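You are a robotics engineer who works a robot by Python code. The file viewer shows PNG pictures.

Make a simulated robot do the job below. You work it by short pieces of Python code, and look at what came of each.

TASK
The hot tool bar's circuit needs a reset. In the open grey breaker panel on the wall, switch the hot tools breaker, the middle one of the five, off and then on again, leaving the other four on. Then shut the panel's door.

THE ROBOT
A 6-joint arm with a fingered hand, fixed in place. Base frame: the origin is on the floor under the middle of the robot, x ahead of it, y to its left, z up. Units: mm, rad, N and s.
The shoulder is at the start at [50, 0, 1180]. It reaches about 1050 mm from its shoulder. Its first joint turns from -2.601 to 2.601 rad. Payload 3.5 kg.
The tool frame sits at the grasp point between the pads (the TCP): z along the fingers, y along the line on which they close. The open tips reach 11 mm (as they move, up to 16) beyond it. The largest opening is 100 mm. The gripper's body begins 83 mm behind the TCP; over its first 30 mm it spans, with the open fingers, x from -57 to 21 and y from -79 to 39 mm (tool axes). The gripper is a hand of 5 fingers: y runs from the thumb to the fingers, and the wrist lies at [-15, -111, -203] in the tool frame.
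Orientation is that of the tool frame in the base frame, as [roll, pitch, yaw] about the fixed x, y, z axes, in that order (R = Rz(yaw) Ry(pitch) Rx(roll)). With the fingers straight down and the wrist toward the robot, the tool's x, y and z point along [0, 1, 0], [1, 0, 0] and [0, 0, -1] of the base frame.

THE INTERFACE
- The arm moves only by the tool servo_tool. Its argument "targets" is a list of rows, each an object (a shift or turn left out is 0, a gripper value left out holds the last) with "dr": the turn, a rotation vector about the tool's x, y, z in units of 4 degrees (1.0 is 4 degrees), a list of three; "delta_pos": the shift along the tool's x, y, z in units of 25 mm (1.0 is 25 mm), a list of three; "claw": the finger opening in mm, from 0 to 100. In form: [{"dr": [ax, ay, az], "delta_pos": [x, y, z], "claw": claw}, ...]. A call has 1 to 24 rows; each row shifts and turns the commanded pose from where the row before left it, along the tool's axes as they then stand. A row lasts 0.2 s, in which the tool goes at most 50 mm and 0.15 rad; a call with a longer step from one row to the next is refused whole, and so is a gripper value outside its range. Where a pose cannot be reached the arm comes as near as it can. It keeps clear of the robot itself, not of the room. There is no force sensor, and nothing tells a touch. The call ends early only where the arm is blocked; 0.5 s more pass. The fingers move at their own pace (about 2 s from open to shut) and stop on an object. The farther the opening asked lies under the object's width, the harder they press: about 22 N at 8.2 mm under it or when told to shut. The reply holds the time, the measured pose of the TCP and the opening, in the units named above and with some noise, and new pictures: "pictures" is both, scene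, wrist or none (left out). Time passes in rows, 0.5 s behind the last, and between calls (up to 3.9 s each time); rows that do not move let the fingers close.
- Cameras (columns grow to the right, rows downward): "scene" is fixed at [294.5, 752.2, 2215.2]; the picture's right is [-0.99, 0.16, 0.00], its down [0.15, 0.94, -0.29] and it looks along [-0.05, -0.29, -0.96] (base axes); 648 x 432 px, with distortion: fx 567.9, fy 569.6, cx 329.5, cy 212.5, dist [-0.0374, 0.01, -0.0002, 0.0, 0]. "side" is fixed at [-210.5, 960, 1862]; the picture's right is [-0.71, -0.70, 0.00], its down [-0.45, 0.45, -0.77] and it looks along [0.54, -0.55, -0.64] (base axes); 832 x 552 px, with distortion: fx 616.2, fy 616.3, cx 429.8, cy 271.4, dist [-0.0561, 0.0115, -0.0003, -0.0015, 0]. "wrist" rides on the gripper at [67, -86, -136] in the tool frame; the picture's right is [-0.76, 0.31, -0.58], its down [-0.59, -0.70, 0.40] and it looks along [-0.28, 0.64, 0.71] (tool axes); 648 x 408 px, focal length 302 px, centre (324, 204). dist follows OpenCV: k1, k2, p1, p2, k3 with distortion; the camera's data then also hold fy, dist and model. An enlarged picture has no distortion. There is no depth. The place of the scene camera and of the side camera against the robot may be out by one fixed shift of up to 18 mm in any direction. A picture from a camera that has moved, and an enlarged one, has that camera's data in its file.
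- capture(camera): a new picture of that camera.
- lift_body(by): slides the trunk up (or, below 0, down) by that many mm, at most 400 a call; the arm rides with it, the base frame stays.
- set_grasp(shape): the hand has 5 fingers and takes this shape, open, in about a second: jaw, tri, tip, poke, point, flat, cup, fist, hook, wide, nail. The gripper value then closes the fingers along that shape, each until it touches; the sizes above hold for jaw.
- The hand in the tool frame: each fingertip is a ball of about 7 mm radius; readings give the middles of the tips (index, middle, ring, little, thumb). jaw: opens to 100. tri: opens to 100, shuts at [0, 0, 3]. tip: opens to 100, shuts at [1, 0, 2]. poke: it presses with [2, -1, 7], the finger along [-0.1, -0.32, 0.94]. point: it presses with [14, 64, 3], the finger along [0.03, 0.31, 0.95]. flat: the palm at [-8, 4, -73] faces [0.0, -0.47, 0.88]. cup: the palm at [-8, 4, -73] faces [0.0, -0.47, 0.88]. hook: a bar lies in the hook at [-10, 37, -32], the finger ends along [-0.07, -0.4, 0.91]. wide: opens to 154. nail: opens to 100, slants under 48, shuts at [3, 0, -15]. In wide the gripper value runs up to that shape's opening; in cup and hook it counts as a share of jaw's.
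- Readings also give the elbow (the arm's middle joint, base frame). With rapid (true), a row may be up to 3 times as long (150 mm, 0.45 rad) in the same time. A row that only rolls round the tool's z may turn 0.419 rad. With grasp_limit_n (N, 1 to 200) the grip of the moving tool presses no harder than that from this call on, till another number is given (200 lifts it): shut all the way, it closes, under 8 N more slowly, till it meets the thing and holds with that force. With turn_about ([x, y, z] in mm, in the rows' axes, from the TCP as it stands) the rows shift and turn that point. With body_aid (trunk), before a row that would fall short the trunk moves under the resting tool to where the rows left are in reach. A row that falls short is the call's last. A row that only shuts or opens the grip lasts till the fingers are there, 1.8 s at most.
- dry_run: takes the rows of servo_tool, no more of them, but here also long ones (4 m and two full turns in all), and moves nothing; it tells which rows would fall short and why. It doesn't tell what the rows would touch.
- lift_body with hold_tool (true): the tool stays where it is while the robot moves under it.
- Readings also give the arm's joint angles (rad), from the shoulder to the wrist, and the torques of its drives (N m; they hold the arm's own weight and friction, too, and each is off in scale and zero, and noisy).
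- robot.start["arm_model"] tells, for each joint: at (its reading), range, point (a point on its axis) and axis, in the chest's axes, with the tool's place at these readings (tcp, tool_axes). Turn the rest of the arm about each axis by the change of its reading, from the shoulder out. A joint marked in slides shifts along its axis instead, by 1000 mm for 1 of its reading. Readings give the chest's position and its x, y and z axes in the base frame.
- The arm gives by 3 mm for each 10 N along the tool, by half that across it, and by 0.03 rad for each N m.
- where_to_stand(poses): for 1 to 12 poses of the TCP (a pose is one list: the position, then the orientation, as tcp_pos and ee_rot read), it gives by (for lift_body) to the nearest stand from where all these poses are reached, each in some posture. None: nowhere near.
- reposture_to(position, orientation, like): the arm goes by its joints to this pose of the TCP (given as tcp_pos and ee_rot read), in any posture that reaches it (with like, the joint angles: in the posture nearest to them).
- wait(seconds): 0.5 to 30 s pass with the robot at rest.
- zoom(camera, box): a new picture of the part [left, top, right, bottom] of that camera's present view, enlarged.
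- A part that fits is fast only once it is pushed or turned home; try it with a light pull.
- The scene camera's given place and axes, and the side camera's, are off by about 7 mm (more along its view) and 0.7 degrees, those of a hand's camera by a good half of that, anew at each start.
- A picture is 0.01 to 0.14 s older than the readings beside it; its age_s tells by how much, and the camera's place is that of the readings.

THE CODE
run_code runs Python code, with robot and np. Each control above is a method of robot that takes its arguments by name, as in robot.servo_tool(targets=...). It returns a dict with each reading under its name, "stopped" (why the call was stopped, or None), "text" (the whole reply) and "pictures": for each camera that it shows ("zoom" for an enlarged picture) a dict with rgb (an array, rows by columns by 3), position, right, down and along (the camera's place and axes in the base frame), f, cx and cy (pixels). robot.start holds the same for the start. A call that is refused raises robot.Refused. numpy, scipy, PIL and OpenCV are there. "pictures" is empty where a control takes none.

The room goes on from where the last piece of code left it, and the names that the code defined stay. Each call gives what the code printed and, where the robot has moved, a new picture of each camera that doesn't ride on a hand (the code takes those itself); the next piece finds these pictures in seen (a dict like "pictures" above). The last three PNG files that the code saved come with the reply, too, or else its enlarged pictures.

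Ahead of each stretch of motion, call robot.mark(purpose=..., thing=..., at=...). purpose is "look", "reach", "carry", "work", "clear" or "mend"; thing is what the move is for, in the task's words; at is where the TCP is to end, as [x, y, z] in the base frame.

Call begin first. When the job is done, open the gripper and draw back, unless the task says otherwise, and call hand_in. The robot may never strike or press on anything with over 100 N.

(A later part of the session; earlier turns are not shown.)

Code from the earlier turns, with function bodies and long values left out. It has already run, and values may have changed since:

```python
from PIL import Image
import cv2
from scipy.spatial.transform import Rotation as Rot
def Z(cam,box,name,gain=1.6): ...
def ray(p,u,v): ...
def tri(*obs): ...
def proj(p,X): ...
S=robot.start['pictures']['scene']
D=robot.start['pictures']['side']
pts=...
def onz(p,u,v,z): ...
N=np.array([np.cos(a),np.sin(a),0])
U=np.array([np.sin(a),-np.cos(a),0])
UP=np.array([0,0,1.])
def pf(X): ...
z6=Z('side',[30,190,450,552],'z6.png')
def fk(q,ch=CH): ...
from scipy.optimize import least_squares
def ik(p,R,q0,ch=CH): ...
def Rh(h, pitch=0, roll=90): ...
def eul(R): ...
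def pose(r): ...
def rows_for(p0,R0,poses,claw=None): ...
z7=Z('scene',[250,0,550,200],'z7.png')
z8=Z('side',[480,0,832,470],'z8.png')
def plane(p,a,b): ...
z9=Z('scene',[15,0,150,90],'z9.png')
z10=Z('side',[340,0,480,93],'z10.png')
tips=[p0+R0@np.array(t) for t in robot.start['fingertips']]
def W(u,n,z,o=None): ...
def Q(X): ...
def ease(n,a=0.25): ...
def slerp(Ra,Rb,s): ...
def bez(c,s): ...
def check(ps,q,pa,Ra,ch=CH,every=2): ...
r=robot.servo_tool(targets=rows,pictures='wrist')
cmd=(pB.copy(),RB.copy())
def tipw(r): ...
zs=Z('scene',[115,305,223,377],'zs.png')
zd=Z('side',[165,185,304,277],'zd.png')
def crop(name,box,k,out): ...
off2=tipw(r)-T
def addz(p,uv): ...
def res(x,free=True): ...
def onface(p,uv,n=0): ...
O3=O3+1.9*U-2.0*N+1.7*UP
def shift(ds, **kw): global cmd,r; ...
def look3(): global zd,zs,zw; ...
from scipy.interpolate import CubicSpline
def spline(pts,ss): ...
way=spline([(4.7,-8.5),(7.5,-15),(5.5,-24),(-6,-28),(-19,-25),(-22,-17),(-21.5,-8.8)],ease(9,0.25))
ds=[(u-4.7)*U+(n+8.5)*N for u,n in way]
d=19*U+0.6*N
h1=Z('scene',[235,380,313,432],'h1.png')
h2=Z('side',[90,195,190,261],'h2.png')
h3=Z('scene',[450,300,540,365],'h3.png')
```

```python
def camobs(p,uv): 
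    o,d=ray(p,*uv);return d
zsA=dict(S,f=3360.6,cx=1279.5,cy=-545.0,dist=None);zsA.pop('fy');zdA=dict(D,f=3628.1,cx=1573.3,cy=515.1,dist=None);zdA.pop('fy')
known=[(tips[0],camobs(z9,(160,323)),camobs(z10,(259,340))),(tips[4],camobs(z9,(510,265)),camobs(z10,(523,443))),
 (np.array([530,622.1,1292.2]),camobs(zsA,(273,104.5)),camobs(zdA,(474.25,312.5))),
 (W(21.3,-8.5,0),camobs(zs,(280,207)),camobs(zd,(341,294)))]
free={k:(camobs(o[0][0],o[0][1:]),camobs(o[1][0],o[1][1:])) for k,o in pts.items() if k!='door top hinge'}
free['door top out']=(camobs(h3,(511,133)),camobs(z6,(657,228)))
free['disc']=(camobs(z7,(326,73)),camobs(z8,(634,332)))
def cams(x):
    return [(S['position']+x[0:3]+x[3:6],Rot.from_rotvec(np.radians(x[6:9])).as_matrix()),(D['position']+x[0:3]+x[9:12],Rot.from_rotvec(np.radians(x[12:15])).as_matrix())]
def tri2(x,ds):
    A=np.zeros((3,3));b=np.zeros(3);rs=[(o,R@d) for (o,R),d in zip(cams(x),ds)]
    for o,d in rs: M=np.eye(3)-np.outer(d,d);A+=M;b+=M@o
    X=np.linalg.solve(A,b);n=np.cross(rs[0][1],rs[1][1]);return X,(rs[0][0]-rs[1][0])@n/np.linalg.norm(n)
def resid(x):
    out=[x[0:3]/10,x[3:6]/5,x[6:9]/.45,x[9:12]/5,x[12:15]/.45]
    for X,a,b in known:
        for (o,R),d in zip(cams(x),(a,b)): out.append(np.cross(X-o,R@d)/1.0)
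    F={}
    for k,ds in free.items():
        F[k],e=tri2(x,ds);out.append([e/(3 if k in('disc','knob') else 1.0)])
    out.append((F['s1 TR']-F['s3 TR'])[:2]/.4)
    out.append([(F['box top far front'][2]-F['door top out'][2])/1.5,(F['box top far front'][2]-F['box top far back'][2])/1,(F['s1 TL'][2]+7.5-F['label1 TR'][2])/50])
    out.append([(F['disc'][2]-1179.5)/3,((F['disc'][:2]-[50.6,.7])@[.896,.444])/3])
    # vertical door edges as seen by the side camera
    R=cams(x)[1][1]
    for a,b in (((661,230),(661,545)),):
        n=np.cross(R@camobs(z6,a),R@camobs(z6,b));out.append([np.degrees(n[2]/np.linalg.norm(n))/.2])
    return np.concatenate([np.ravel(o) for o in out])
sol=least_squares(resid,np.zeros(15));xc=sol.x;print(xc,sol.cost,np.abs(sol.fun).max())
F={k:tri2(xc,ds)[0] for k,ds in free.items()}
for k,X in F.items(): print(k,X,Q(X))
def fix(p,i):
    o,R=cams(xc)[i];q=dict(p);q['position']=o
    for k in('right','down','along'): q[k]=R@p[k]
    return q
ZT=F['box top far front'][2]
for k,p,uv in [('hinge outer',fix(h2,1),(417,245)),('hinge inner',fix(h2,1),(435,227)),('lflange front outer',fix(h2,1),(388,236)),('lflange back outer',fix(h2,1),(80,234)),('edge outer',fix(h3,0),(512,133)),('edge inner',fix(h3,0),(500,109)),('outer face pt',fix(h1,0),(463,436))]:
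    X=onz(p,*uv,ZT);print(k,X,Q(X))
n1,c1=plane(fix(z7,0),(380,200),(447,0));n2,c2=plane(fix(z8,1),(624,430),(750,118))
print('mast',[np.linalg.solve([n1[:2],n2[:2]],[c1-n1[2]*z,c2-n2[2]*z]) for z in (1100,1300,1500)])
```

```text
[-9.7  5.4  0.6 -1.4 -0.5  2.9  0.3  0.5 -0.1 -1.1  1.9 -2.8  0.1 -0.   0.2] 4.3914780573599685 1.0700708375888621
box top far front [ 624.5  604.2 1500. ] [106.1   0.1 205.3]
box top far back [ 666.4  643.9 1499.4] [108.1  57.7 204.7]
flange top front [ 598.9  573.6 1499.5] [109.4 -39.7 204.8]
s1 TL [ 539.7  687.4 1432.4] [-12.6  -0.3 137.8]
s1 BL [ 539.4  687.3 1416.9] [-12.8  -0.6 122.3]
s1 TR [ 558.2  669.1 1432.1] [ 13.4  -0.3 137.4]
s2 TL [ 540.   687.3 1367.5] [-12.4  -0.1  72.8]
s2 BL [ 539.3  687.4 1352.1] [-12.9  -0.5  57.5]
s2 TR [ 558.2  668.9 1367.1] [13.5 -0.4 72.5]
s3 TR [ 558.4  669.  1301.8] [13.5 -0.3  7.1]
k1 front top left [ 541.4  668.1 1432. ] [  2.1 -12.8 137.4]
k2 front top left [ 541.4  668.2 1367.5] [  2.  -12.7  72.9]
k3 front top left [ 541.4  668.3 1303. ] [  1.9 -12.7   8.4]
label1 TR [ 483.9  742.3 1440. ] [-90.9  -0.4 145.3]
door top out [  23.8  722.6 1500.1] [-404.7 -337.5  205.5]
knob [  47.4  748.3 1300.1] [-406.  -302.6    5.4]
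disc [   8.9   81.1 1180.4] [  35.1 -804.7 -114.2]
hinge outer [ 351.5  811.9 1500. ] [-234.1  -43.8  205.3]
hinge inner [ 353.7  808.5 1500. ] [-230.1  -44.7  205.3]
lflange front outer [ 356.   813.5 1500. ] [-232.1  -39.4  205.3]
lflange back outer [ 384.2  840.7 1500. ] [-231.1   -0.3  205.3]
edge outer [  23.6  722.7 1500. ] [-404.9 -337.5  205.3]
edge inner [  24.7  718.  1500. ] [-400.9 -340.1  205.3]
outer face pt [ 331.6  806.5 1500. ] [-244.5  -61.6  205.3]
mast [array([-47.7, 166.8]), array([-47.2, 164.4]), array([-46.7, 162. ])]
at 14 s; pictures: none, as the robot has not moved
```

```python
pc,Rc_=pose(r)
for k,a_,b_ in [('ring pip',(442,160),(408,208)),('mid pip',(499,202),(405,303)),('idx dip',(424,219),(383,362)),('idx tip',(372,265),(318,354))]:
    X,e=tri((fix(zs,0),*a_),(fix(zd,1),*b_));print(k,Rc_.T@(X-pc),np.round(e,1))
TIP=np.array([3,2,-.3])
H=np.array([352.6,810.2,0]);TH0=195.2;TH1=315.4
def em(th):
    t=np.radians(th);return np.array([np.cos(t),np.sin(t),0]),np.array([np.sin(t),-np.cos(t),0])
SPH={'dip':([6,8,-15],8),'pip':([8,17,-37],9),'mcp':([12,28,-80],11),'thIP':([10,-22,-27],10),'thMid':([9,-12,-33],8),'thMCP':([11,-47,-52],11),
 'mPIP':([-9,19,-30],10),'mDIP':([-9,1,-28],8),'mTip':([-9,-12,-32.5],7),'rPIP':([-26,16,-34],10),'lPIP':([-42,15,-44],9),'cam':([67,-86,-136],24),'wrist':([-15,-111,-203],45),'fore':([-15,-60,-135],40)}
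def doorclear(p,R,th,skip=()):
    e,m=em(th);out={}
    for k,(c,rad) in list(SPH.items())+[('tip',(TIP,7))]:
        if k in skip: continue
        X=p+R@np.array(c,float)-H;a=X@e;b=X@m
        out[k]=np.hypot(max(0,a-340,-a),max(0,abs(b)-2.3))-rad
    return out
from scipy.interpolate import PchipInterpolator as PC
ZD=1420
hF=PC([195,210,225,240,260,285,315.4],[50,42,30,20,15,21,38])
piF=PC([195,210,230,250,285,315.4],[5,9,20,22,16,7])
rF=PC([195,240,265,290,315.4],[329,326,322,318,316])
def doorpose(th,gap=0):
    e,m=em(th);R=Rh(float(hF(th)),float(piF(th)),90)
    return H+float(rF(th))*e+(9.3+gap)*m+ZD*UP-R@TIP,R
q=np.array([-1.6,2,0,.1,0,-.6,-1.5])
for th in list(range(195,315,8))+[315.4]:
    p,R=doorpose(th);q,c=ik(p,R,q);dc=doorclear(p,R,th,skip=('tip',));ks=sorted(dc,key=dc.get)[:3]
    print(th,'head %.1f elev %.1f'%(-np.degrees(q[0]),np.degrees(q[1])-90),' '.join('%.2f'%x for x in q[3:]),[(k,round(dc[k],1)) for k in ks])
```

```text
ring pip [-37.1  24.1 -36.6] [0. 0.]
mid pip [-19.   32.2 -32.1] [0. 0.]
idx dip [  4.8   7.7 -14.9] [0.2 0.2]
idx tip [ 2.   4.1 -0.9] [0.6 0.6]
195 head 96.8 elev 28.3 0.10 -0.31 -0.59 -1.25 [('dip', np.float64(-2.3)), ('mDIP', np.float64(3.1)), ('mTip', np.float64(11.8))]
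203 head 97.4 elev 30.8 0.07 -0.40 -0.68 -1.16 [('dip', np.float64(0.3)), ('mDIP', np.float64(4.4)), ('mTip', np.float64(10.5))]
211 head 97.5 elev 33.6 0.05 -0.47 -0.78 -1.08 [('dip', np.float64(3.1)), ('mDIP', np.float64(5.3)), ('mTip', np.float64(10.0))]
219 head 97.2 elev 36.8 0.03 -0.53 -0.93 -0.99 [('mDIP', np.float64(6.1)), ('dip', np.float64(6.3)), ('thIP', np.float64(10.0))]
227 head 95.4 elev 39.6 0.03 -0.55 -1.06 -0.93 [('mDIP', np.float64(7.7)), ('dip', np.float64(9.4)), ('mTip', np.float64(9.9))]
235 head 92.8 elev 41.4 0.02 -0.58 -1.13 -0.90 [('mDIP', np.float64(10.5)), ('mTip', np.float64(11.2)), ('dip', np.float64(12.0))]
243 head 88.3 elev 42.8 0.01 -0.56 -1.16 -0.92 [('mTip', np.float64(13.1)), ('mDIP', np.float64(13.2)), ('dip', np.float64(13.6))]
251 head 82.5 elev 43.6 0.00 -0.50 -1.15 -0.96 [('dip', np.float64(14.5)), ('thIP', np.float64(15.2)), ('mTip', np.float64(15.3))]
259 head 75.9 elev 43.5 0.00 -0.41 -1.11 -1.03 [('dip', np.float64(14.9)), ('thIP', np.float64(16.9)), ('mDIP', np.float64(17.8))]
267 head 68.6 elev 42.6 0.00 -0.28 -1.05 -1.14 [('dip', np.float64(15.0)), ('thIP', np.float64(18.6)), ('mDIP', np.float64(19.4))]
275 head 61.4 elev 40.9 0.01 -0.11 -0.97 -1.29 [('dip', np.float64(14.9)), ('thIP', np.float64(20.2)), ('mDIP', np.float64(20.8))]
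283 head 55.1 elev 38.5 0.03 0.07 -0.90 -1.45 [('dip', np.float64(14.6)), ('mDIP', np.float64(21.9)), ('thIP', np.float64(21.9))]
291 head 50.1 elev 35.6 0.05 0.26 -0.85 -1.63 [('dip', np.float64(14.2)), ('mDIP', np.float64(22.7)), ('rPIP', np.float64(22.9))]
299 head 46.0 elev 32.6 0.08 0.46 -0.81 -1.83 [('dip', np.float64(13.8)), ('mPIP', np.float64(22.9)), ('rPIP', np.float64(23.3))]
307 head 42.8 elev 29.5 0.11 0.68 -0.79 -2.05 [('dip', np.float64(13.4)), ('mPIP', np.float64(22.7)), ('rPIP', np.float64(23.9))]
315.4 head 40.5 elev 26.4 0.16 0.90 -0.81 -2.28 [('dip', np.float64(13.1)), ('mPIP', np.float64(22.6)), ('rPIP', np.float64(24.9))]
at 14 s; pictures: none, as the robot has not moved
```

```python
way=spline([(0,0,0),(-4,-14,0),(-10,-40,3),(-22,-70,10)],ease(5,0.35))
ds=[u*U+n*N+z*UP for u,n,z in way]
robot.mark(purpose='clear',thing='hot tools breaker',at=(cmd[0]+ds[-1]).round().tolist())
shift(ds)
zs=Z('scene',[95,320,203,392],'zs.png')
zw=Z('wrist',[40,40,420,320],'zw.png',gain=1.9)
```

```text
None clock 15.0 tcp [479.0, 638.1, 1307.4] err(u,n,z) [-0.7 -0.6  1.2] tip [-24.3 -78.8  10.6] finger [2.7, 2.6, -0.3] torq [-0.27, 19.98, -0.87, 5.25, 0.82, 0.53, -0.11]
zs.png (436, 648, 3) 3347.8 1395.9 -631.5
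zw.png (408, 648, 3) 440.0 461.0 239.0
at 15 s; pictures: scene, side, zs.png, zw.png
```

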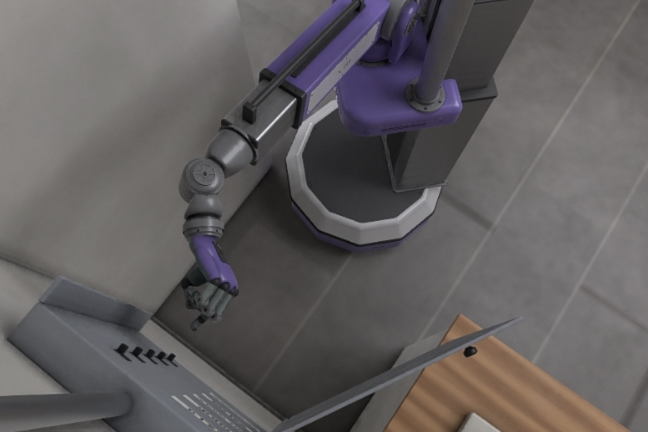

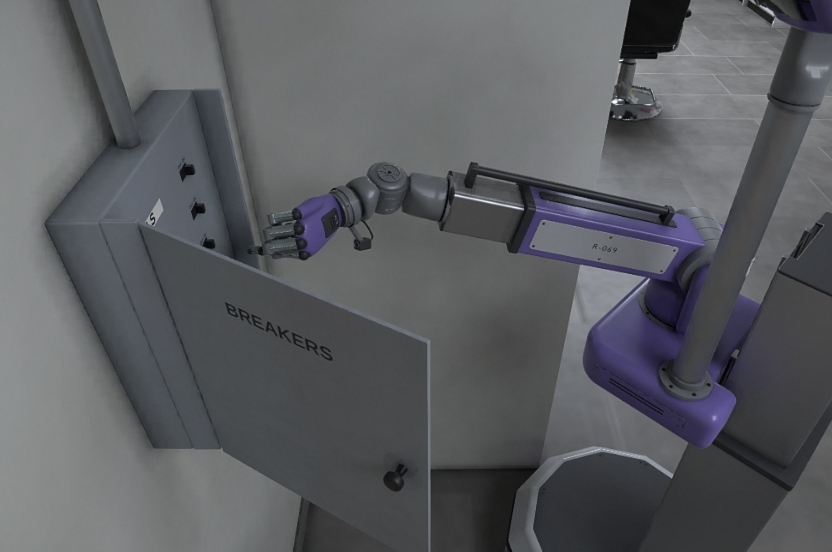

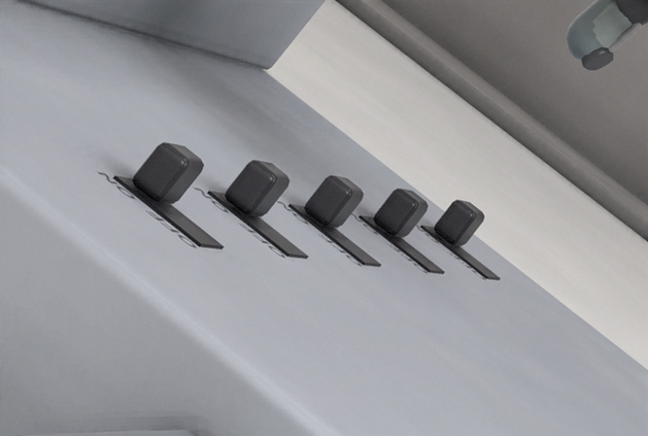

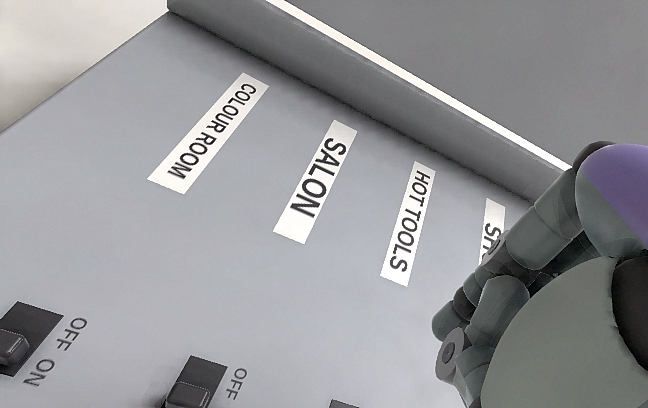

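```python
ZD=1450
hF=PC([195,210,225,240,255,270,290,315.4],[56,46,33,18,8,7,15,34])
piF=PC([195,210,230,250,285,315.4],[3,6,14,16,13,7])
rF=PC([195,240,265,290,315.4],[330,326,322,318,316])
def report(ps,ths,q,pa,Ra,every=1):
    for i,((p,R),th) in enumerate(zip(ps,ths)):
        q,c=ik(p,R,q);dc=doorclear(p,R,th);ks=sorted(dc,key=dc.get)[:3]
        if i%every==0 or i==len(ps)-1: print(i+1,'th %.0f step %.0f %.3f'%(th,np.linalg.norm(p-pa),np.linalg.norm(Rot.from_matrix(Ra.T@R).as_rotvec())),'head %.1f elev %.1f'%(-np.degrees(q[0]),np.degrees(q[1])-90),' '.join('%.3f'%x for x in q[3:]),p,[(k,round(float(dc[k]),1)) for k in ks])
        pa,Ra=p,R
    return q
e0,m0=em(TH0)
Rpre=Rh(64,3,90);ballpre=H+362*e0+8*m0+ZD*UP
b0=cmd[0]+cmd[1]@TIP
ss=ease(20,0.25)
way=spline([b0,[380,625,1352],[220,638,1415],[80,658,1445],[18,682,1450],ballpre],ss)
psT=[]
for s,b in zip(ss,way):
    R=slerp(cmd[1],Rpre,s);psT.append((b-R@TIP,R))
qn=report(psT,[TH0]*20,np.array(r['joint angles']),*cmd)
ths=np.r_[TH0,np.arange(200,316,6),315.4]
psA=[doorpose(t) for t in ths]
report(psA,ths,qn,*psT[-1])
print(robot.dry_run(targets=rows_for(*cmd,psT))['text'].split('\n')[0])
print(robot.dry_run(targets=rows_for(*cmd,psT[4::5]+psA[::2]+psA[-1:]))['text'].split('\n')[0])
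```

```text
1 th 195 step 1 0.001 head 46.5 elev 14.6 0.103 1.294 -0.748 -2.555 [ 478.7  637.8 1306.8] [('mPIP', 194.5), ('pip', 198.4), ('dip', 199.5)]
2 th 195 step 8 0.005 head 46.9 elev 15.1 0.099 1.283 -0.747 -2.545 [ 471.8  636.5 1310.3] [('mPIP', 192.7), ('pip', 196.9), ('dip', 197.1)]
3 th 195 step 18 0.010 head 47.7 elev 16.2 0.090 1.259 -0.747 -2.520 [ 455.9  633.5 1318.4] [('mPIP', 189.3), ('dip', 192.5), ('tip', 193.4)]
4 th 195 step 28 0.016 head 49.2 elev 17.9 0.076 1.217 -0.747 -2.480 [ 431.2  629.3 1330.9] [('tip', 186.1), ('mPIP', 186.2), ('dip', 187.4)]
5 th 195 step 35 0.020 head 51.2 elev 20.2 0.061 1.162 -0.745 -2.426 [ 400.3  625.4 1346.1] [('tip', 180.0), ('mPIP', 182.3), ('dip', 183.1)]
6 th 195 step 36 0.020 head 53.7 elev 22.5 0.049 1.097 -0.740 -2.367 [ 367.8  623.6 1361.3] [('tip', 173.3), ('mPIP', 176.0), ('dip', 176.6)]
7 th 195 step 36 0.020 head 56.6 elev 24.7 0.039 1.026 -0.732 -2.303 [ 334.9  624.3 1375.9] [('tip', 164.0), ('mPIP', 167.1), ('dip', 167.6)]
8 th 195 step 36 0.020 head 59.9 elev 26.7 0.033 0.948 -0.723 -2.237 [ 301.5  627.  1389.6] [('tip', 152.7), ('mPIP', 156.2), ('dip', 156.5)]
9 th 195 step 36 0.020 head 63.5 elev 28.6 0.029 0.865 -0.713 -2.170 [ 268.   631.  1402.3] [('tip', 140.1), ('mPIP', 144.1), ('dip', 144.2)]
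10 th 195 step 36 0.020 head 67.2 elev 30.2 0.028 0.779 -0.703 -2.102 [ 234.5  635.5 1413.9] [('tip', 127.0), ('dip', 131.3), ('mPIP', 131.4)]
11 th 195 step 35 0.020 head 71.1 elev 31.6 0.028 0.690 -0.694 -2.035 [ 201.1  640.1 1424.1] [('tip', 113.8), ('dip', 118.4), ('mPIP', 118.6)]
12 th 195 step 35 0.020 head 75.2 elev 32.8 0.029 0.599 -0.685 -1.968 [ 167.5  644.7 1432.9] [('tip', 100.7), ('dip', 105.5), ('mPIP', 105.9)]
13 th 195 step 36 0.020 head 79.4 elev 33.6 0.031 0.505 -0.676 -1.900 [ 133.1  649.5 1440.2] [('tip', 87.0), ('dip', 92.1), ('mPIP', 92.7)]
14 th 195 step 37 0.020 head 83.8 elev 34.2 0.035 0.405 -0.666 -1.830 [  97.  655. 1446.] [('tip', 72.4), ('dip', 77.7), ('mPIP', 78.5)]
15 th 195 step 39 0.020 head 88.4 elev 34.3 0.042 0.300 -0.654 -1.756 [  59.3  661.7 1450.2] [('tip', 56.0), ('dip', 61.6), ('mPIP', 64.2)]
16 th 195 step 35 0.020 head 92.2 elev 33.8 0.055 0.220 -0.638 -1.703 [  27.3  674.8 1452.6] [('tip', 36.5), ('dip', 47.2), ('mPIP', 57.6)]
17 th 195 step 26 0.016 head 93.7 elev 32.6 0.073 0.201 -0.619 -1.699 [  11.5  695.7 1453.2] [('tip', 20.5), ('dip', 35.2), ('mDIP', 46.3)]
18 th 195 step 18 0.010 head 94.1 elev 31.7 0.088 0.208 -0.605 -1.712 [   5.6  713.1 1453.1] [('tip', 15.1), ('dip', 29.0), ('thIP', 31.8)]
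19 th 195 step 8 0.004 head 94.2 elev 31.3 0.095 0.213 -0.599 -1.720 [   3.5  721.2 1453. ] [('tip', 15.4), ('thIP', 24.9), ('dip', 28.3)]
20 th 195 step 1 0.001 head 94.2 elev 31.2 0.097 0.214 -0.598 -1.721 [   3.2  722.5 1453. ] [('tip', 15.7), ('thIP', 23.8), ('dip', 28.3)]
1 th 195 step 32 0.142 head 94.3 elev 30.7 0.105 -0.045 -0.579 -1.500 [  33.6  731.9 1453. ] [('dip', -2.5), ('tip', 0.0), ('mDIP', 3.9)]
2 th 200 step 28 0.052 head 95.0 elev 32.2 0.086 -0.148 -0.620 -1.405 [  41.5  705.3 1453. ] [('dip', -1.2), ('tip', 0.0), ('mDIP', 4.4)]
3 th 206 step 35 0.074 head 95.6 elev 34.2 0.064 -0.266 -0.685 -1.298 [  54.4  673.3 1453. ] [('tip', -0.0), ('dip', 0.6), ('mDIP', 5.4)]
4 th 212 step 35 0.083 head 96.0 elev 36.2 0.047 -0.366 -0.762 -1.206 [  70.6  642.8 1452.9] [('tip', -0.0), ('dip', 2.8), ('mDIP', 6.2)]
5 th 218 step 34 0.100 head 96.1 elev 38.4 0.036 -0.448 -0.859 -1.123 [  90.   614.3 1452.9] [('tip', -0.0), ('dip', 5.1), ('mDIP', 6.8)]
6 th 224 step 34 0.108 head 95.6 elev 40.4 0.030 -0.514 -0.957 -1.052 [ 112.2  588.1 1452.9] [('tip', 0.0), ('dip', 7.6), ('mDIP', 7.9)]
7 th 230 step 34 0.110 head 94.9 elev 41.8 0.025 -0.588 -1.036 -0.987 [ 137.   564.3 1452.8] [('tip', -0.0), ('mDIP', 9.9), ('dip', 10.2)]
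8 th 236 step 34 0.111 head 93.7 elev 42.6 0.022 -0.666 -1.097 -0.929 [ 164.1  543.3 1452.8] [('tip', 0.0), ('dip', 12.4), ('mDIP', 12.6)]
9 th 242 step 34 0.093 head 91.5 elev 43.2 0.020 -0.707 -1.138 -0.898 [ 193.1  525.3 1452.8] [('tip', 0.0), ('dip', 13.9), ('thIP', 14.3)]
10 th 248 step 34 0.087 head 88.7 elev 43.3 0.020 -0.739 -1.162 -0.874 [ 223.8  510.7 1452.8] [('tip', 0.0), ('dip', 14.8), ('thIP', 16.2)]
11 th 254 step 34 0.055 head 84.9 elev 43.3 0.020 -0.729 -1.157 -0.882 [ 255.8  499.6 1452.8] [('tip', -0.0), ('dip', 15.1), ('thIP', 18.1)]
12 th 260 step 34 0.013 head 80.0 elev 43.4 0.018 -0.661 -1.119 -0.929 [ 288.7  492.  1452.8] [('tip', 0.0), ('dip', 15.1), ('thIP', 19.6)]
13 th 266 step 34 0.011 head 75.0 elev 42.9 0.020 -0.588 -1.073 -0.981 [ 322.2  487.9 1452.8] [('tip', -0.0), ('dip', 14.8), ('thIP', 21.4)]
14 th 272 step 34 0.011 head 70.1 elev 42.0 0.025 -0.508 -1.019 -1.038 [ 355.8  487.4 1452.8] [('tip', -0.0), ('dip', 14.5), ('mDIP', 22.6)]
15 th 278 step 34 0.032 head 64.8 elev 40.9 0.033 -0.385 -0.954 -1.130 [ 389.2  490.5 1452.8] [('tip', -0.0), ('dip', 14.1), ('rPIP', 23.0)]
16 th 284 step 33 0.053 head 59.6 elev 39.6 0.044 -0.225 -0.890 -1.256 [ 422.1  496.9 1452.9] [('tip', -0.0), ('dip', 13.8), ('mPIP', 22.5)]
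17 th 290 step 33 0.058 head 55.0 elev 37.9 0.059 -0.055 -0.834 -1.397 [ 454.   506.5 1452.9] [('tip', 0.0), ('dip', 13.4), ('mPIP', 21.9)]
18 th 296 step 33 0.063 head 51.1 elev 35.9 0.078 0.119 -0.790 -1.549 [ 484.8  519.2 1452.9] [('tip', -0.0), ('dip', 13.1), ('mPIP', 21.3)]
19 th 302 step 33 0.075 head 47.7 elev 33.9 0.100 0.312 -0.761 -1.725 [ 514.1  535.  1452.9] [('tip', -0.0), ('dip', 12.8), ('mPIP', 21.0)]
20 th 308 step 33 0.086 head 44.8 elev 31.7 0.127 0.517 -0.754 -1.915 [ 541.7  553.7 1452.9] [('tip', 0.0), ('dip', 12.6), ('mPIP', 20.9)]
21 th 314 step 33 0.096 head 42.4 elev 29.5 0.157 0.719 -0.772 -2.107 [ 567.1  575.1 1452.9] [('tip', 0.0), ('dip', 12.5), ('mPIP', 21.0)]
22 th 315 step 8 0.024 head 41.9 elev 29.0 0.164 0.764 -0.780 -2.151 [ 572.7  580.4 1452.9] [('tip', 0.0), ('dip', 12.5), ('mPIP', 21.1)]
every row is in reach
every row is in reach
at 15 s; pictures: scene, side
```

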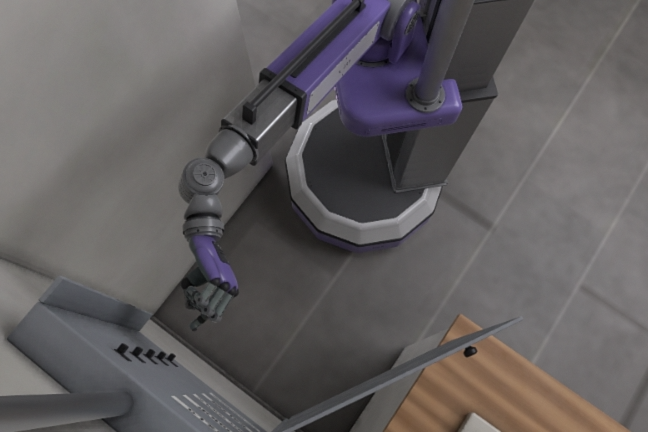

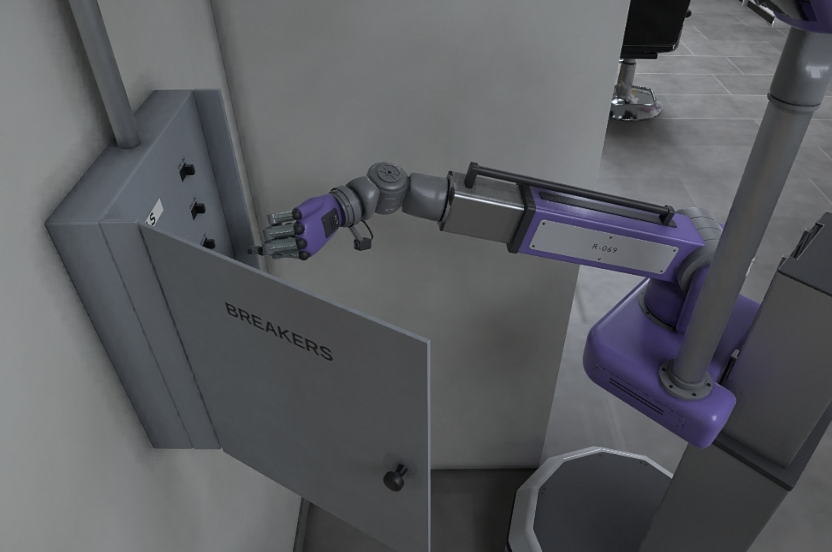

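```python
def go(ps,**kw):
    global cmd,r
    r=robot.servo_tool(targets=rows_for(*cmd,ps),**kw);cmd=ps[-1]
    p,R=pose(r)
    print(r['stopped'],'clock',r['clock'],'tcp',r['tcp_pos'],'err',p-cmd[0],'rot err %.3f'%np.linalg.norm(Rot.from_matrix(R@cmd[1].T).as_rotvec()),'finger',r['fingertips'],'\nq',r['joint angles'],'torq',r['joint torques'],'chest',r['chest position'])
    X=tipw(r)-H;print('tip r %.1f angle %.1f'%(np.hypot(*X[:2]),np.degrees(np.arctan2(X[1],X[0]))%360))
robot.mark(purpose='reach',thing="panel's door",at=psT[-1][0].round().tolist())
go(psT)
h3=Z('scene',[480,270,580,337],'h3.png')
h4=Z('side',[380,290,520,383],'h4.png')
zw=Z('wrist',[200,140,440,330],'zw.png',gain=1.9)
```

```text
None clock 20.2 tcp [3.0, 722.3, 1455.0] err [-0.2 -0.2  2. ] rot err 0.004 finger [[2.7, 2.6, -0.3], [-9.0, -12.2, -32.5], [-23.8, -17.0, -41.0], [-35.4, -15.9, -47.9], [6.8, -2.8, -39.1]] 
q [-1.641, 2.121, 0.0, 0.096, 0.216, -0.599, -1.726] torq [-0.43, 17.96, -0.78, 11.21, 0.28, 1.45, -0.08] chest [-1.5, 1.8, 1179.5]
tip r 362.7 angle 193.9
h3.png (436, 648, 3) 3617.4 -961.8 -364.0
h4.png (550, 832, 3) 3632.2 295.9 -109.9
zw.png (408, 648, 3) 648.4 332.6 137.4
at 20 s; pictures: scene, side, h3.png, h4.png, zw.png
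```

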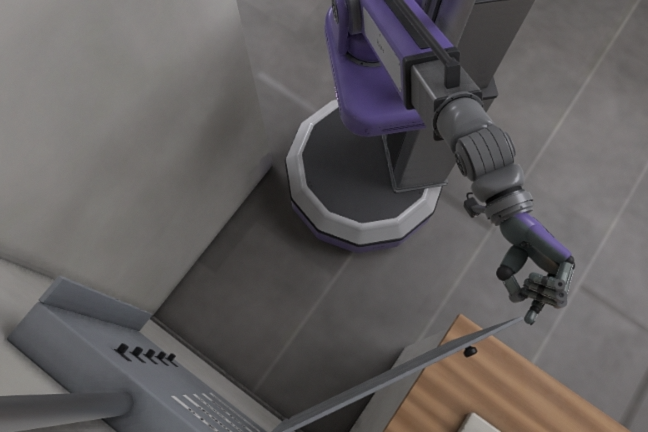

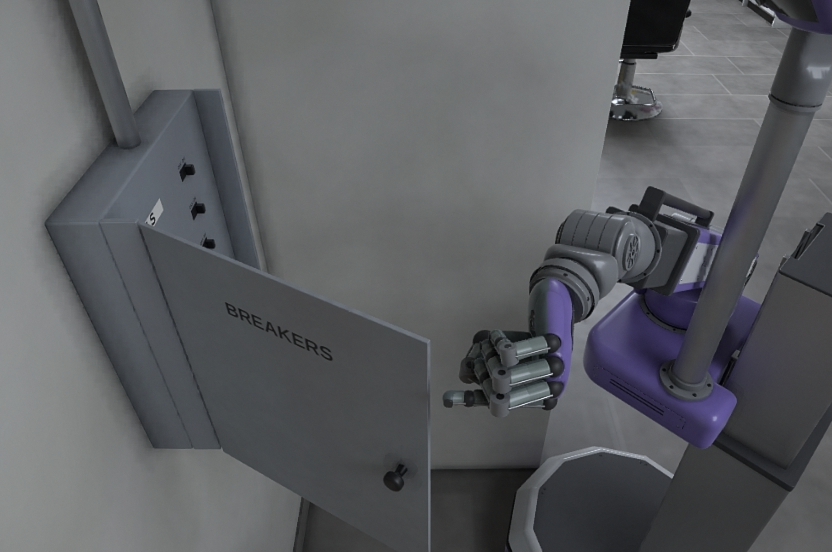

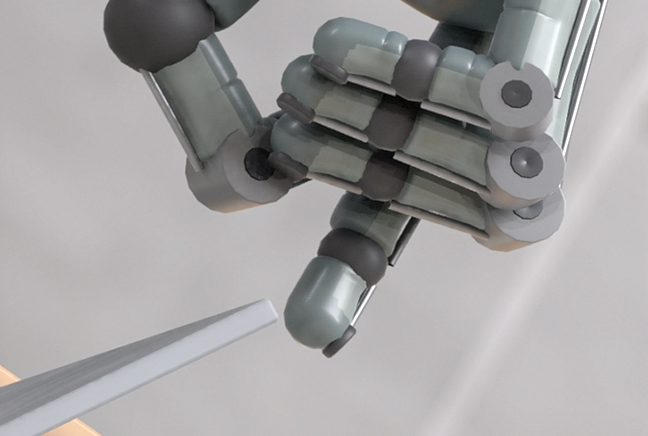

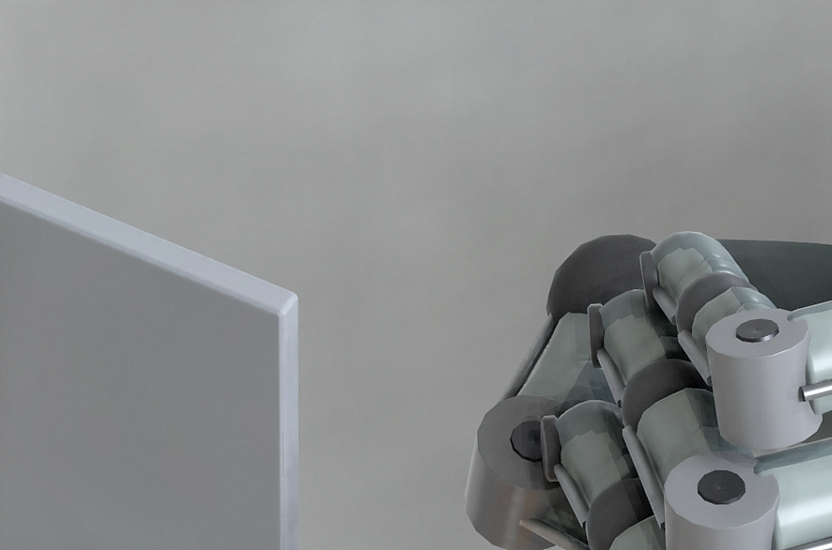

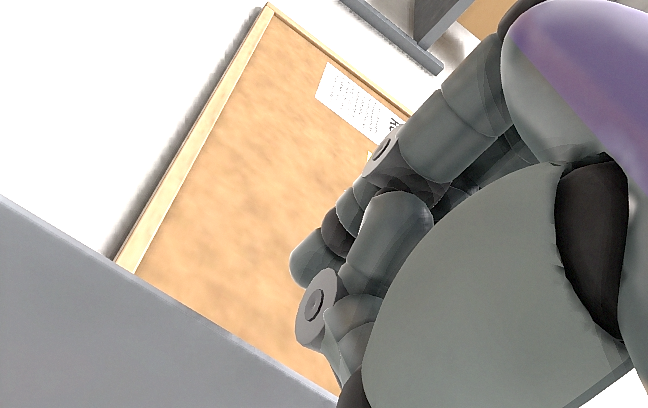

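```python
h5=Z('side',[400,350,520,430],'h5.png')
uv=proj(fix(h5,1),tipw(r));print('pred side',uv,'pred scene',proj(fix(h3,0),tipw(r)))
B=onz(fix(h3,0),315,318,tipw(r)[2]);print('ball by scene',B,'read',tipw(r))
Eo=onz(fix(h3,0),279,320,1500);Ei=onz(fix(h3,0),268,298,1500);print(Eo,Ei)
for X in (Eo,Ei):
    X=X+(tipw(r)-B)-H;print('edge r',X@e0,'m',X@m0)
im=np.array(Image.open('h5.png'));cv2.circle(im,tuple(int(round(x)) for x in uv),3,(255,0,0),-1)
for z in (1440,1455,1470):
    cv2.circle(im,tuple(int(round(x)) for x in proj(fix(h5,1),H+340*e0+2.3*m0+z*UP)),3,(0,255,0),-1)
Image.fromarray(im).save('h5.png')
```

```text
h5.png (550, 832, 3) 4200.2 208.1 -536.4
pred side [328.  322.2] pred scene [309.6 328.5]
ball by scene [  -1.2  721.1 1452.3] read [   0.5  723.1 1452.3]
[  23.6  722.6 1500. ] [  24.7  718.  1500. ]
edge r 338.3025099472986 m 3.1496439682676476
edge r 338.4809971356774 m -1.4773085196157796
at 20 s; pictures: h5.png
```

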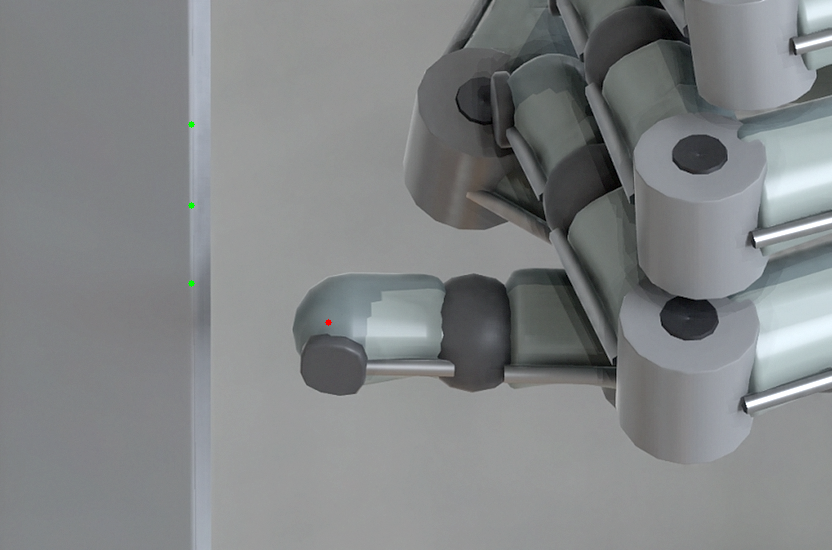

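```python
rF=PC([190,195,240,265,290,315.4],[328.5,328.5,324.5,321,318,316])
hF=PC([190,195,210,225,240,255,270,290,315.4],[58,56,46,33,18,8,7,15,34])
ps=[];ths=[]
for rr,mm,h in [(358,10.5,63.2),(349,14.5,61),(338,15.5,58.5),(330,14,56.7)]:
    R=Rh(h,3,90);ps.append((H+rr*e0+mm*m0+ZD*UP-R@TIP,R));ths.append(TH0)
for th in [195.6,197.4,200,203.3,207,211,215,218.6,221.5,223.3,224]:
    ps.append(doorpose(th));ths.append(th)
report(ps,ths,np.array(r['joint angles']),*cmd)
t=robot.dry_run(targets=rows_for(*cmd,ps))['text'];print(t.split('\n')[0])
assert t.startswith('every row')
robot.mark(purpose='work',thing="panel's door: swing it shut",at=ps[-1][0].round().tolist())
go(ps)
def zat(cam,X,w,name):
    p=fix(S,0) if cam=='scene' else fix(D,1);u,v=proj(p,X);Wd,Ht=(648,432) if cam=='scene' else (832,552)
    h=w*2/3;l=min(max(0,u-w/2),Wd-w);t=min(max(0,v-h/2),Ht-h)
    return Z(cam,[int(l),int(t),int(l+w),int(t+h)],name)
h3=zat('scene',tipw(r),110,'h3.png');h4=zat('side',tipw(r),180,'h4.png')
```

```text
1 th 195 step 5 0.014 head 94.1 elev 31.0 0.099 0.191 -0.593 -1.702 [   6.4  726.  1453. ] [('tip', 12.8), ('thIP', 19.6), ('dip', 24.4)]
2 th 195 step 10 0.038 head 94.2 elev 30.7 0.105 0.121 -0.582 -1.642 [  14.   732.1 1453. ] [('tip', 8.2), ('thIP', 12.0), ('dip', 16.3)]
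3 th 195 step 11 0.044 head 94.2 elev 30.5 0.108 0.044 -0.576 -1.576 [  24.3  735.9 1453. ] [('tip', 6.2), ('dip', 6.9), ('thIP', 8.2)]
4 th 195 step 8 0.031 head 94.1 elev 30.5 0.109 -0.011 -0.575 -1.529 [  32.4  736.5 1453. ] [('dip', 0.1), ('mDIP', 1.9), ('tip', 4.7)]
5 th 196 step 7 0.017 head 94.2 elev 30.8 0.104 -0.046 -0.582 -1.498 [  35.6  730.1 1453. ] [('dip', -3.8), ('tip', 0.0), ('mDIP', 2.8)]
6 th 197 step 10 0.017 head 94.4 elev 31.3 0.096 -0.082 -0.596 -1.466 [  38.3  720.1 1453. ] [('dip', -3.2), ('tip', 0.0), ('mDIP', 2.8)]
7 th 200 step 15 0.028 head 94.7 elev 32.2 0.086 -0.135 -0.619 -1.416 [  42.7  705.8 1453. ] [('dip', -2.3), ('tip', 0.0), ('mDIP', 3.1)]
8 th 203 step 19 0.040 head 95.1 elev 33.2 0.074 -0.205 -0.653 -1.353 [  49.3  688.  1453. ] [('dip', -1.1), ('tip', -0.0), ('mDIP', 3.6)]
9 th 207 step 21 0.049 head 95.5 elev 34.5 0.062 -0.278 -0.696 -1.286 [  57.9  668.6 1453. ] [('tip', -0.0), ('dip', 0.3), ('mDIP', 4.4)]
10 th 211 step 23 0.056 head 95.8 elev 35.8 0.050 -0.347 -0.747 -1.223 [  68.7  648.4 1452.9] [('tip', -0.0), ('dip', 1.9), ('mDIP', 4.9)]
11 th 215 step 23 0.063 head 95.9 elev 37.2 0.041 -0.406 -0.808 -1.166 [  81.   629.  1452.9] [('tip', -0.0), ('dip', 3.5), ('mDIP', 5.2)]
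12 th 219 step 21 0.062 head 95.9 elev 38.5 0.036 -0.452 -0.868 -1.117 [  93.1  612.4 1452.9] [('tip', -0.0), ('dip', 5.1), ('mDIP', 5.7)]
13 th 222 step 17 0.052 head 95.7 elev 39.5 0.033 -0.485 -0.916 -1.082 [ 103.6  599.6 1452.9] [('tip', 0.0), ('mDIP', 6.2), ('dip', 6.4)]
14 th 223 step 10 0.032 head 95.6 elev 40.1 0.031 -0.504 -0.944 -1.061 [ 110.5  591.9 1452.9] [('tip', -0.0), ('mDIP', 6.7), ('dip', 7.2)]
15 th 224 step 4 0.013 head 95.5 elev 40.3 0.030 -0.512 -0.955 -1.053 [ 113.2  589.  1452.9] [('tip', 0.0), ('mDIP', 6.9), ('dip', 7.5)]
every row is in reach
None clock 23.7 tcp [114.1, 588.9, 1454.5] err [ 0.9 -0.1  1.6] rot err 0.005 finger [[2.7, 2.6, -0.3], [-9.0, -12.2, -32.5], [-23.8, -17.0, -41.0], [-35.4, -15.9, -47.9], [6.8, -2.8, -39.1]] 
q [-1.665, 2.283, 0.0, 0.031, -0.511, -0.962, -1.054] torq [-0.61, 14.57, -0.95, 14.06, -0.27, 1.22, -0.01] chest [-1.5, 1.5, 1179.5]
tip r 325.8 angle 222.4
h3.png (436, 648, 3) 3332.6 -243.9 65.3
h4.png (550, 832, 3) 2818.1 290.5 295.3
at 24 s; pictures: scene, side, h3.png, h4.png
```

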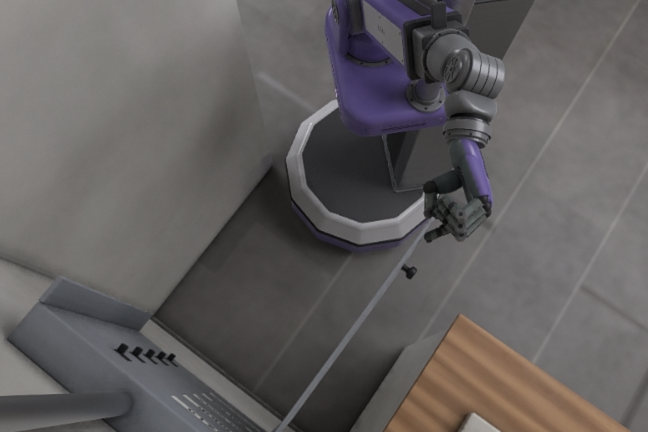

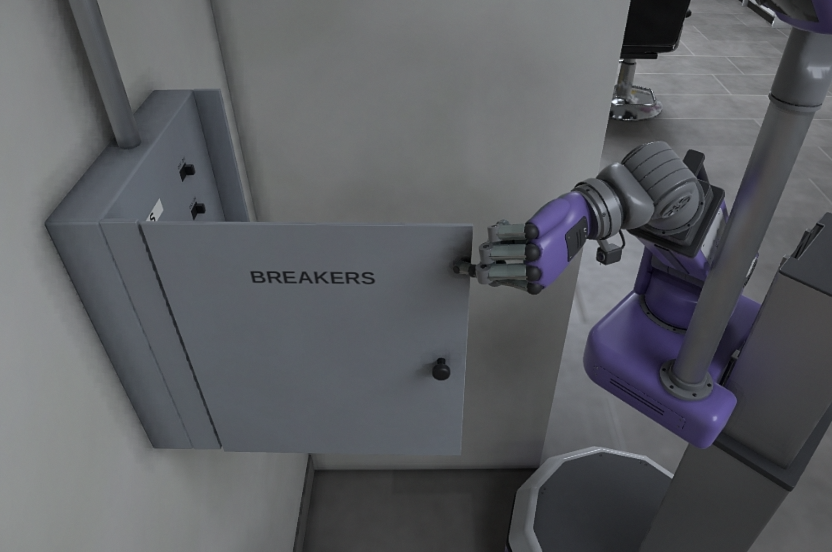

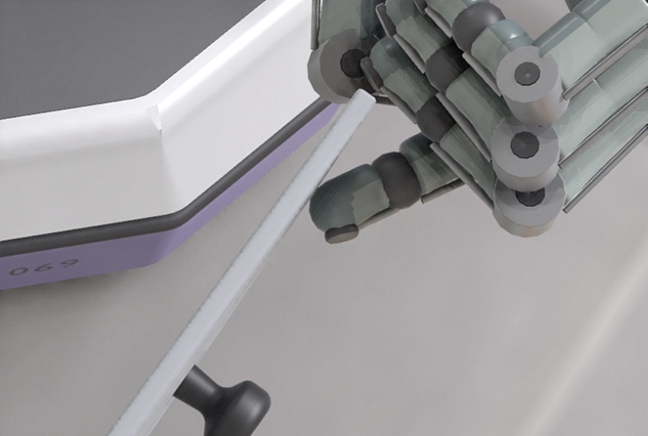

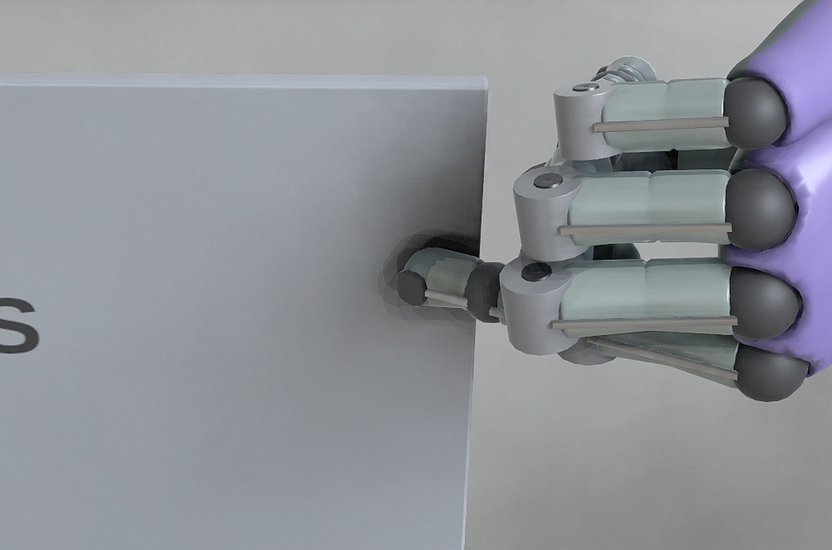

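```python
t=np.linspace(0,1,2001);sm=lambda x:(lambda v:v*v*(3-2*v))(np.clip(x,0,1))
v=sm(t/0.15)*sm((1-t)/0.35);s=np.cumsum(v);s/=s[-1]
ths=224+(313.6-224)*np.interp(np.arange(1,23)/22.6,t,s);ths[-1]=313.6
ps=[doorpose(th) for th in ths]
report(ps,ths,np.array(r['joint angles']),*cmd,every=3)
tx=robot.dry_run(targets=rows_for(*cmd,ps))['text'];print(tx.split('\n')[0])
assert tx.startswith('every row')
robot.mark(purpose='work',thing="panel's door: swing it shut",at=ps[-1][0].round().tolist())
go(ps);print('tip',Q(tipw(r)))
h3=Z('scene',[30,255,170,348],'h3.png');h4=Z('side',[170,70,310,163],'h4.png')
```

```text
1 th 224 step 2 0.007 head 95.4 elev 40.4 0.030 -0.516 -0.961 -1.049 [ 114.8  587.4 1452.9] [('tip', 0.0), ('mDIP', 7.0), ('dip', 7.7)]
4 th 236 step 30 0.097 head 93.5 elev 42.5 0.023 -0.666 -1.097 -0.928 [ 165.9  543.8 1452.8] [('tip', 0.0), ('thIP', 11.5), ('mDIP', 12.3)]
7 th 252 step 30 0.060 head 86.3 elev 43.2 0.021 -0.739 -1.161 -0.873 [ 245.8  504.1 1452.8] [('tip', -0.0), ('dip', 15.1), ('thIP', 16.7)]
10 th 268 step 30 0.009 head 73.4 elev 42.6 0.022 -0.565 -1.056 -0.997 [ 333.   488.3 1452.8] [('tip', -0.0), ('dip', 14.7), ('thIP', 21.7)]
13 th 284 step 29 0.047 head 59.8 elev 39.6 0.043 -0.231 -0.892 -1.251 [ 420.9  496.8 1452.9] [('tip', 0.0), ('dip', 13.8), ('mPIP', 22.5)]
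16 th 299 step 28 0.061 head 49.0 elev 34.8 0.090 0.229 -0.771 -1.648 [ 502.   527.9 1452.9] [('tip', 0.0), ('dip', 12.9), ('mPIP', 21.1)]
19 th 311 step 15 0.043 head 43.7 elev 30.8 0.139 0.605 -0.759 -1.998 [ 552.9  562.5 1452.9] [('tip', 0.0), ('dip', 12.6), ('mPIP', 20.9)]
22 th 314 step 2 0.005 head 42.5 elev 29.7 0.154 0.706 -0.770 -2.095 [ 565.5  573.5 1452.9] [('tip', -0.0), ('dip', 12.5), ('mPIP', 21.0)]
every row is in reach
None clock 29.0 tcp [564.0, 574.3, 1456.0] err [-1.5  0.8  3.1] rot err 0.006 finger [[2.7, 2.6, -0.3], [-9.0, -12.2, -32.5], [-23.8, -17.0, -41.0], [-35.4, -15.9, -47.9], [6.8, -2.8, -39.1]] 
q [-0.742, 2.096, 0.0, 0.154, 0.702, -0.777, -2.086] torq [-0.18, 19.51, -0.98, 10.77, 0.58, 1.25, -0.12] chest [0.2, 2.6, 1180.5]
tip r 314.1 angle 311.8
tip [ 81.4 -63.8 158.7]
h3.png (436, 648, 3) 2571.5 1372.3 -187.9
h4.png (550, 832, 3) 3550.5 1520.1 1176.5
at 29 s; pictures: scene, side, h3.png, h4.png
```

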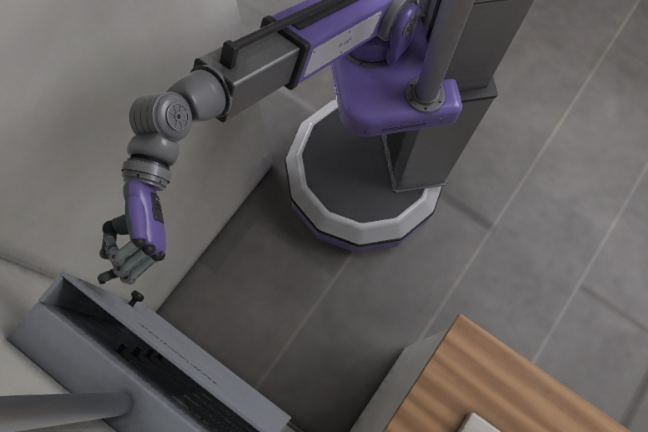

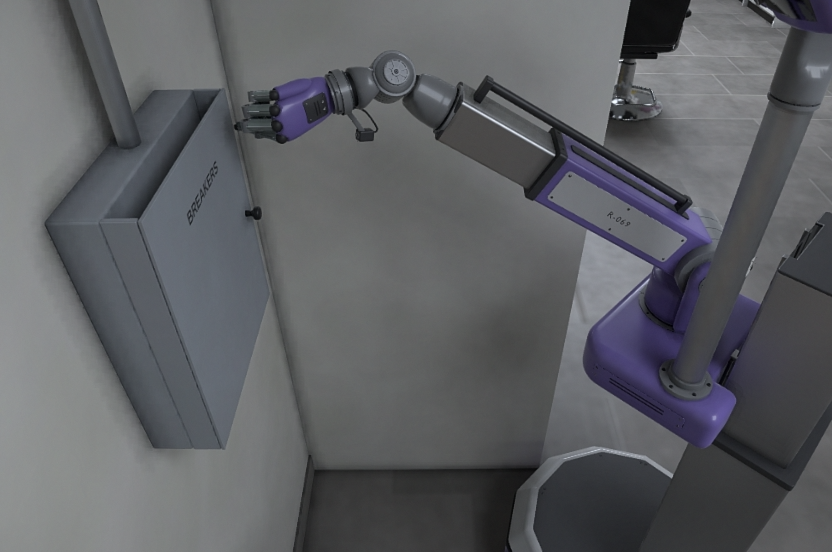

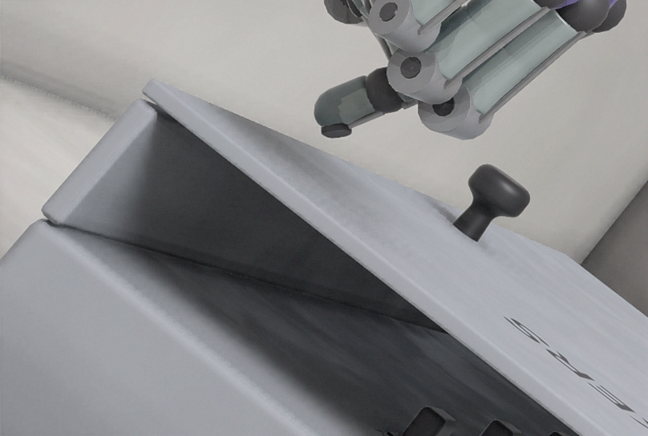

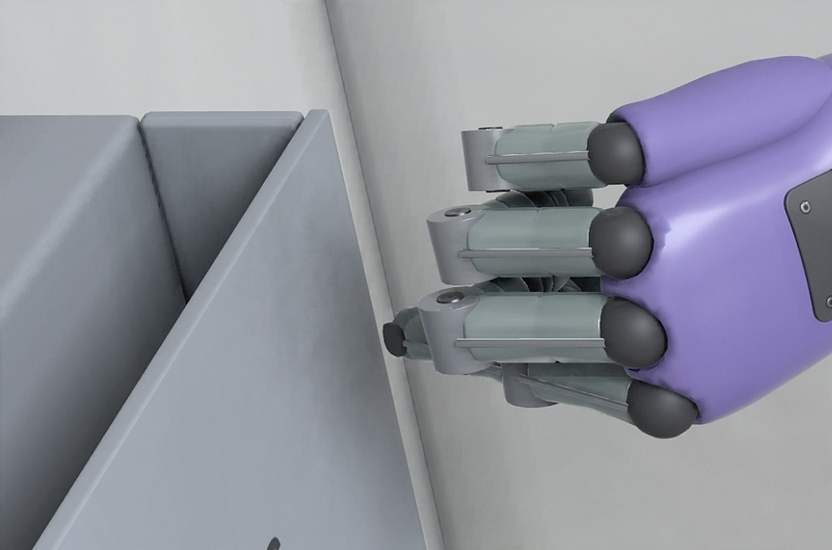

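```python
for k,p,uv in [('outer',fix(h4,1),(329,110)),('inner',fix(h4,1),(311,110)),('flange front',fix(h4,1),(303,112)),('outer',fix(h3,0),(153,79)),('inner',fix(h3,0),(142,92))]:
    print(k,Q(onz(p,*uv,1500)))
h2=Z('side',[90,195,190,261],'h2.png')
h6=Z('scene',[30,255,110,308],'h6.png')
h7=Z('scene',[100,325,190,385],'h7.png',gain=3.2)
```

```text
outer [111.  -46.1 205.3]
inner [111.  -41.6 205.3]
flange front [109.8 -39.9 205.3]
outer [109.7 -46.7 205.3]
inner [109.7 -42.2 205.3]
h2.png (550, 832, 3) 4957.0 2773.7 628.9
h6.png (436, 648, 3) 4487.6 2392.4 -330.9
h7.png (436, 648, 3) 4016.7 1638.3 -794.1
at 29 s; pictures: h2.png, h6.png, h7.png
```

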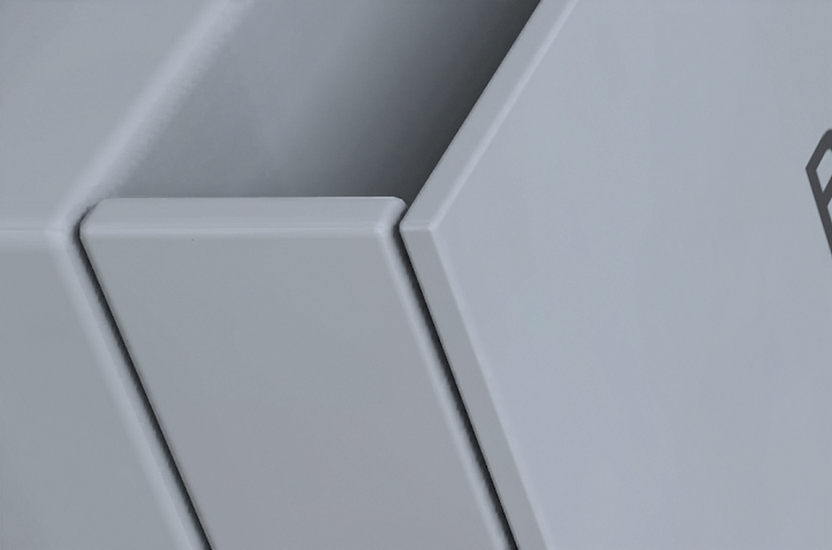

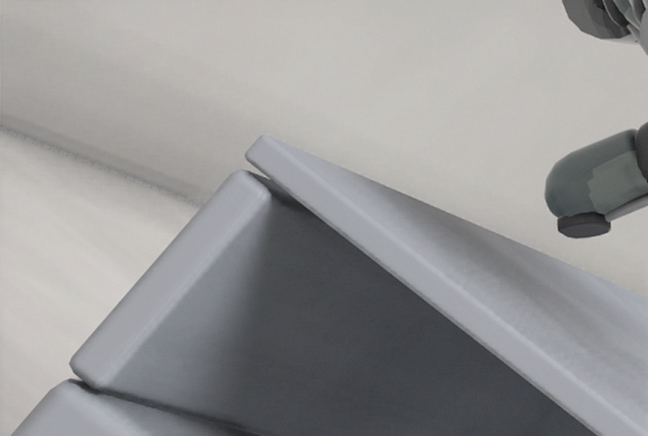

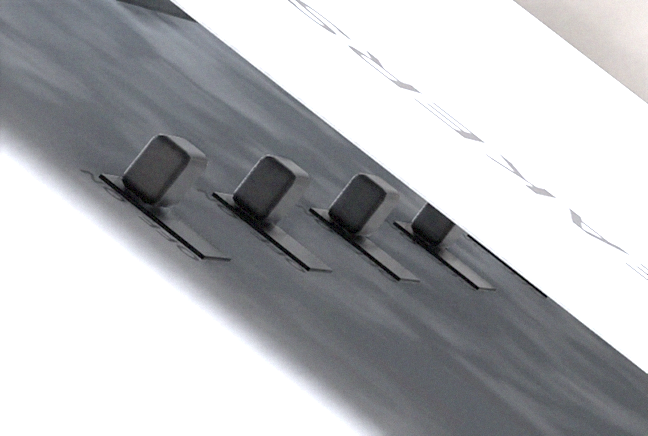

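```python
d=12.5*N
robot.mark(purpose='work',thing="panel's door: press it home",at=(cmd[0]+d).round().tolist())
shift([d*s for s in ease(4,0.4)])
h6b=Z('scene',[30,255,110,308],'h6.png')
h4=Z('side',[170,70,310,163],'h4.png')
```

```text
None clock 30.1 tcp [573.3, 581.7, 1455.2] err(u,n,z) [-0.2 -1.2  2.3] tip [ 84.5 -52.  157.7] finger [2.9, 0.9, 0.1] torq [-0.28, 19.05, -1.01, 12.57, 0.31, 1.57, -0.2]
h6.png (436, 648, 3) 4487.6 2392.4 -330.9
h4.png (550, 832, 3) 3550.5 1520.1 1176.5
at 30 s; pictures: scene, side, h6.png, h4.png
```

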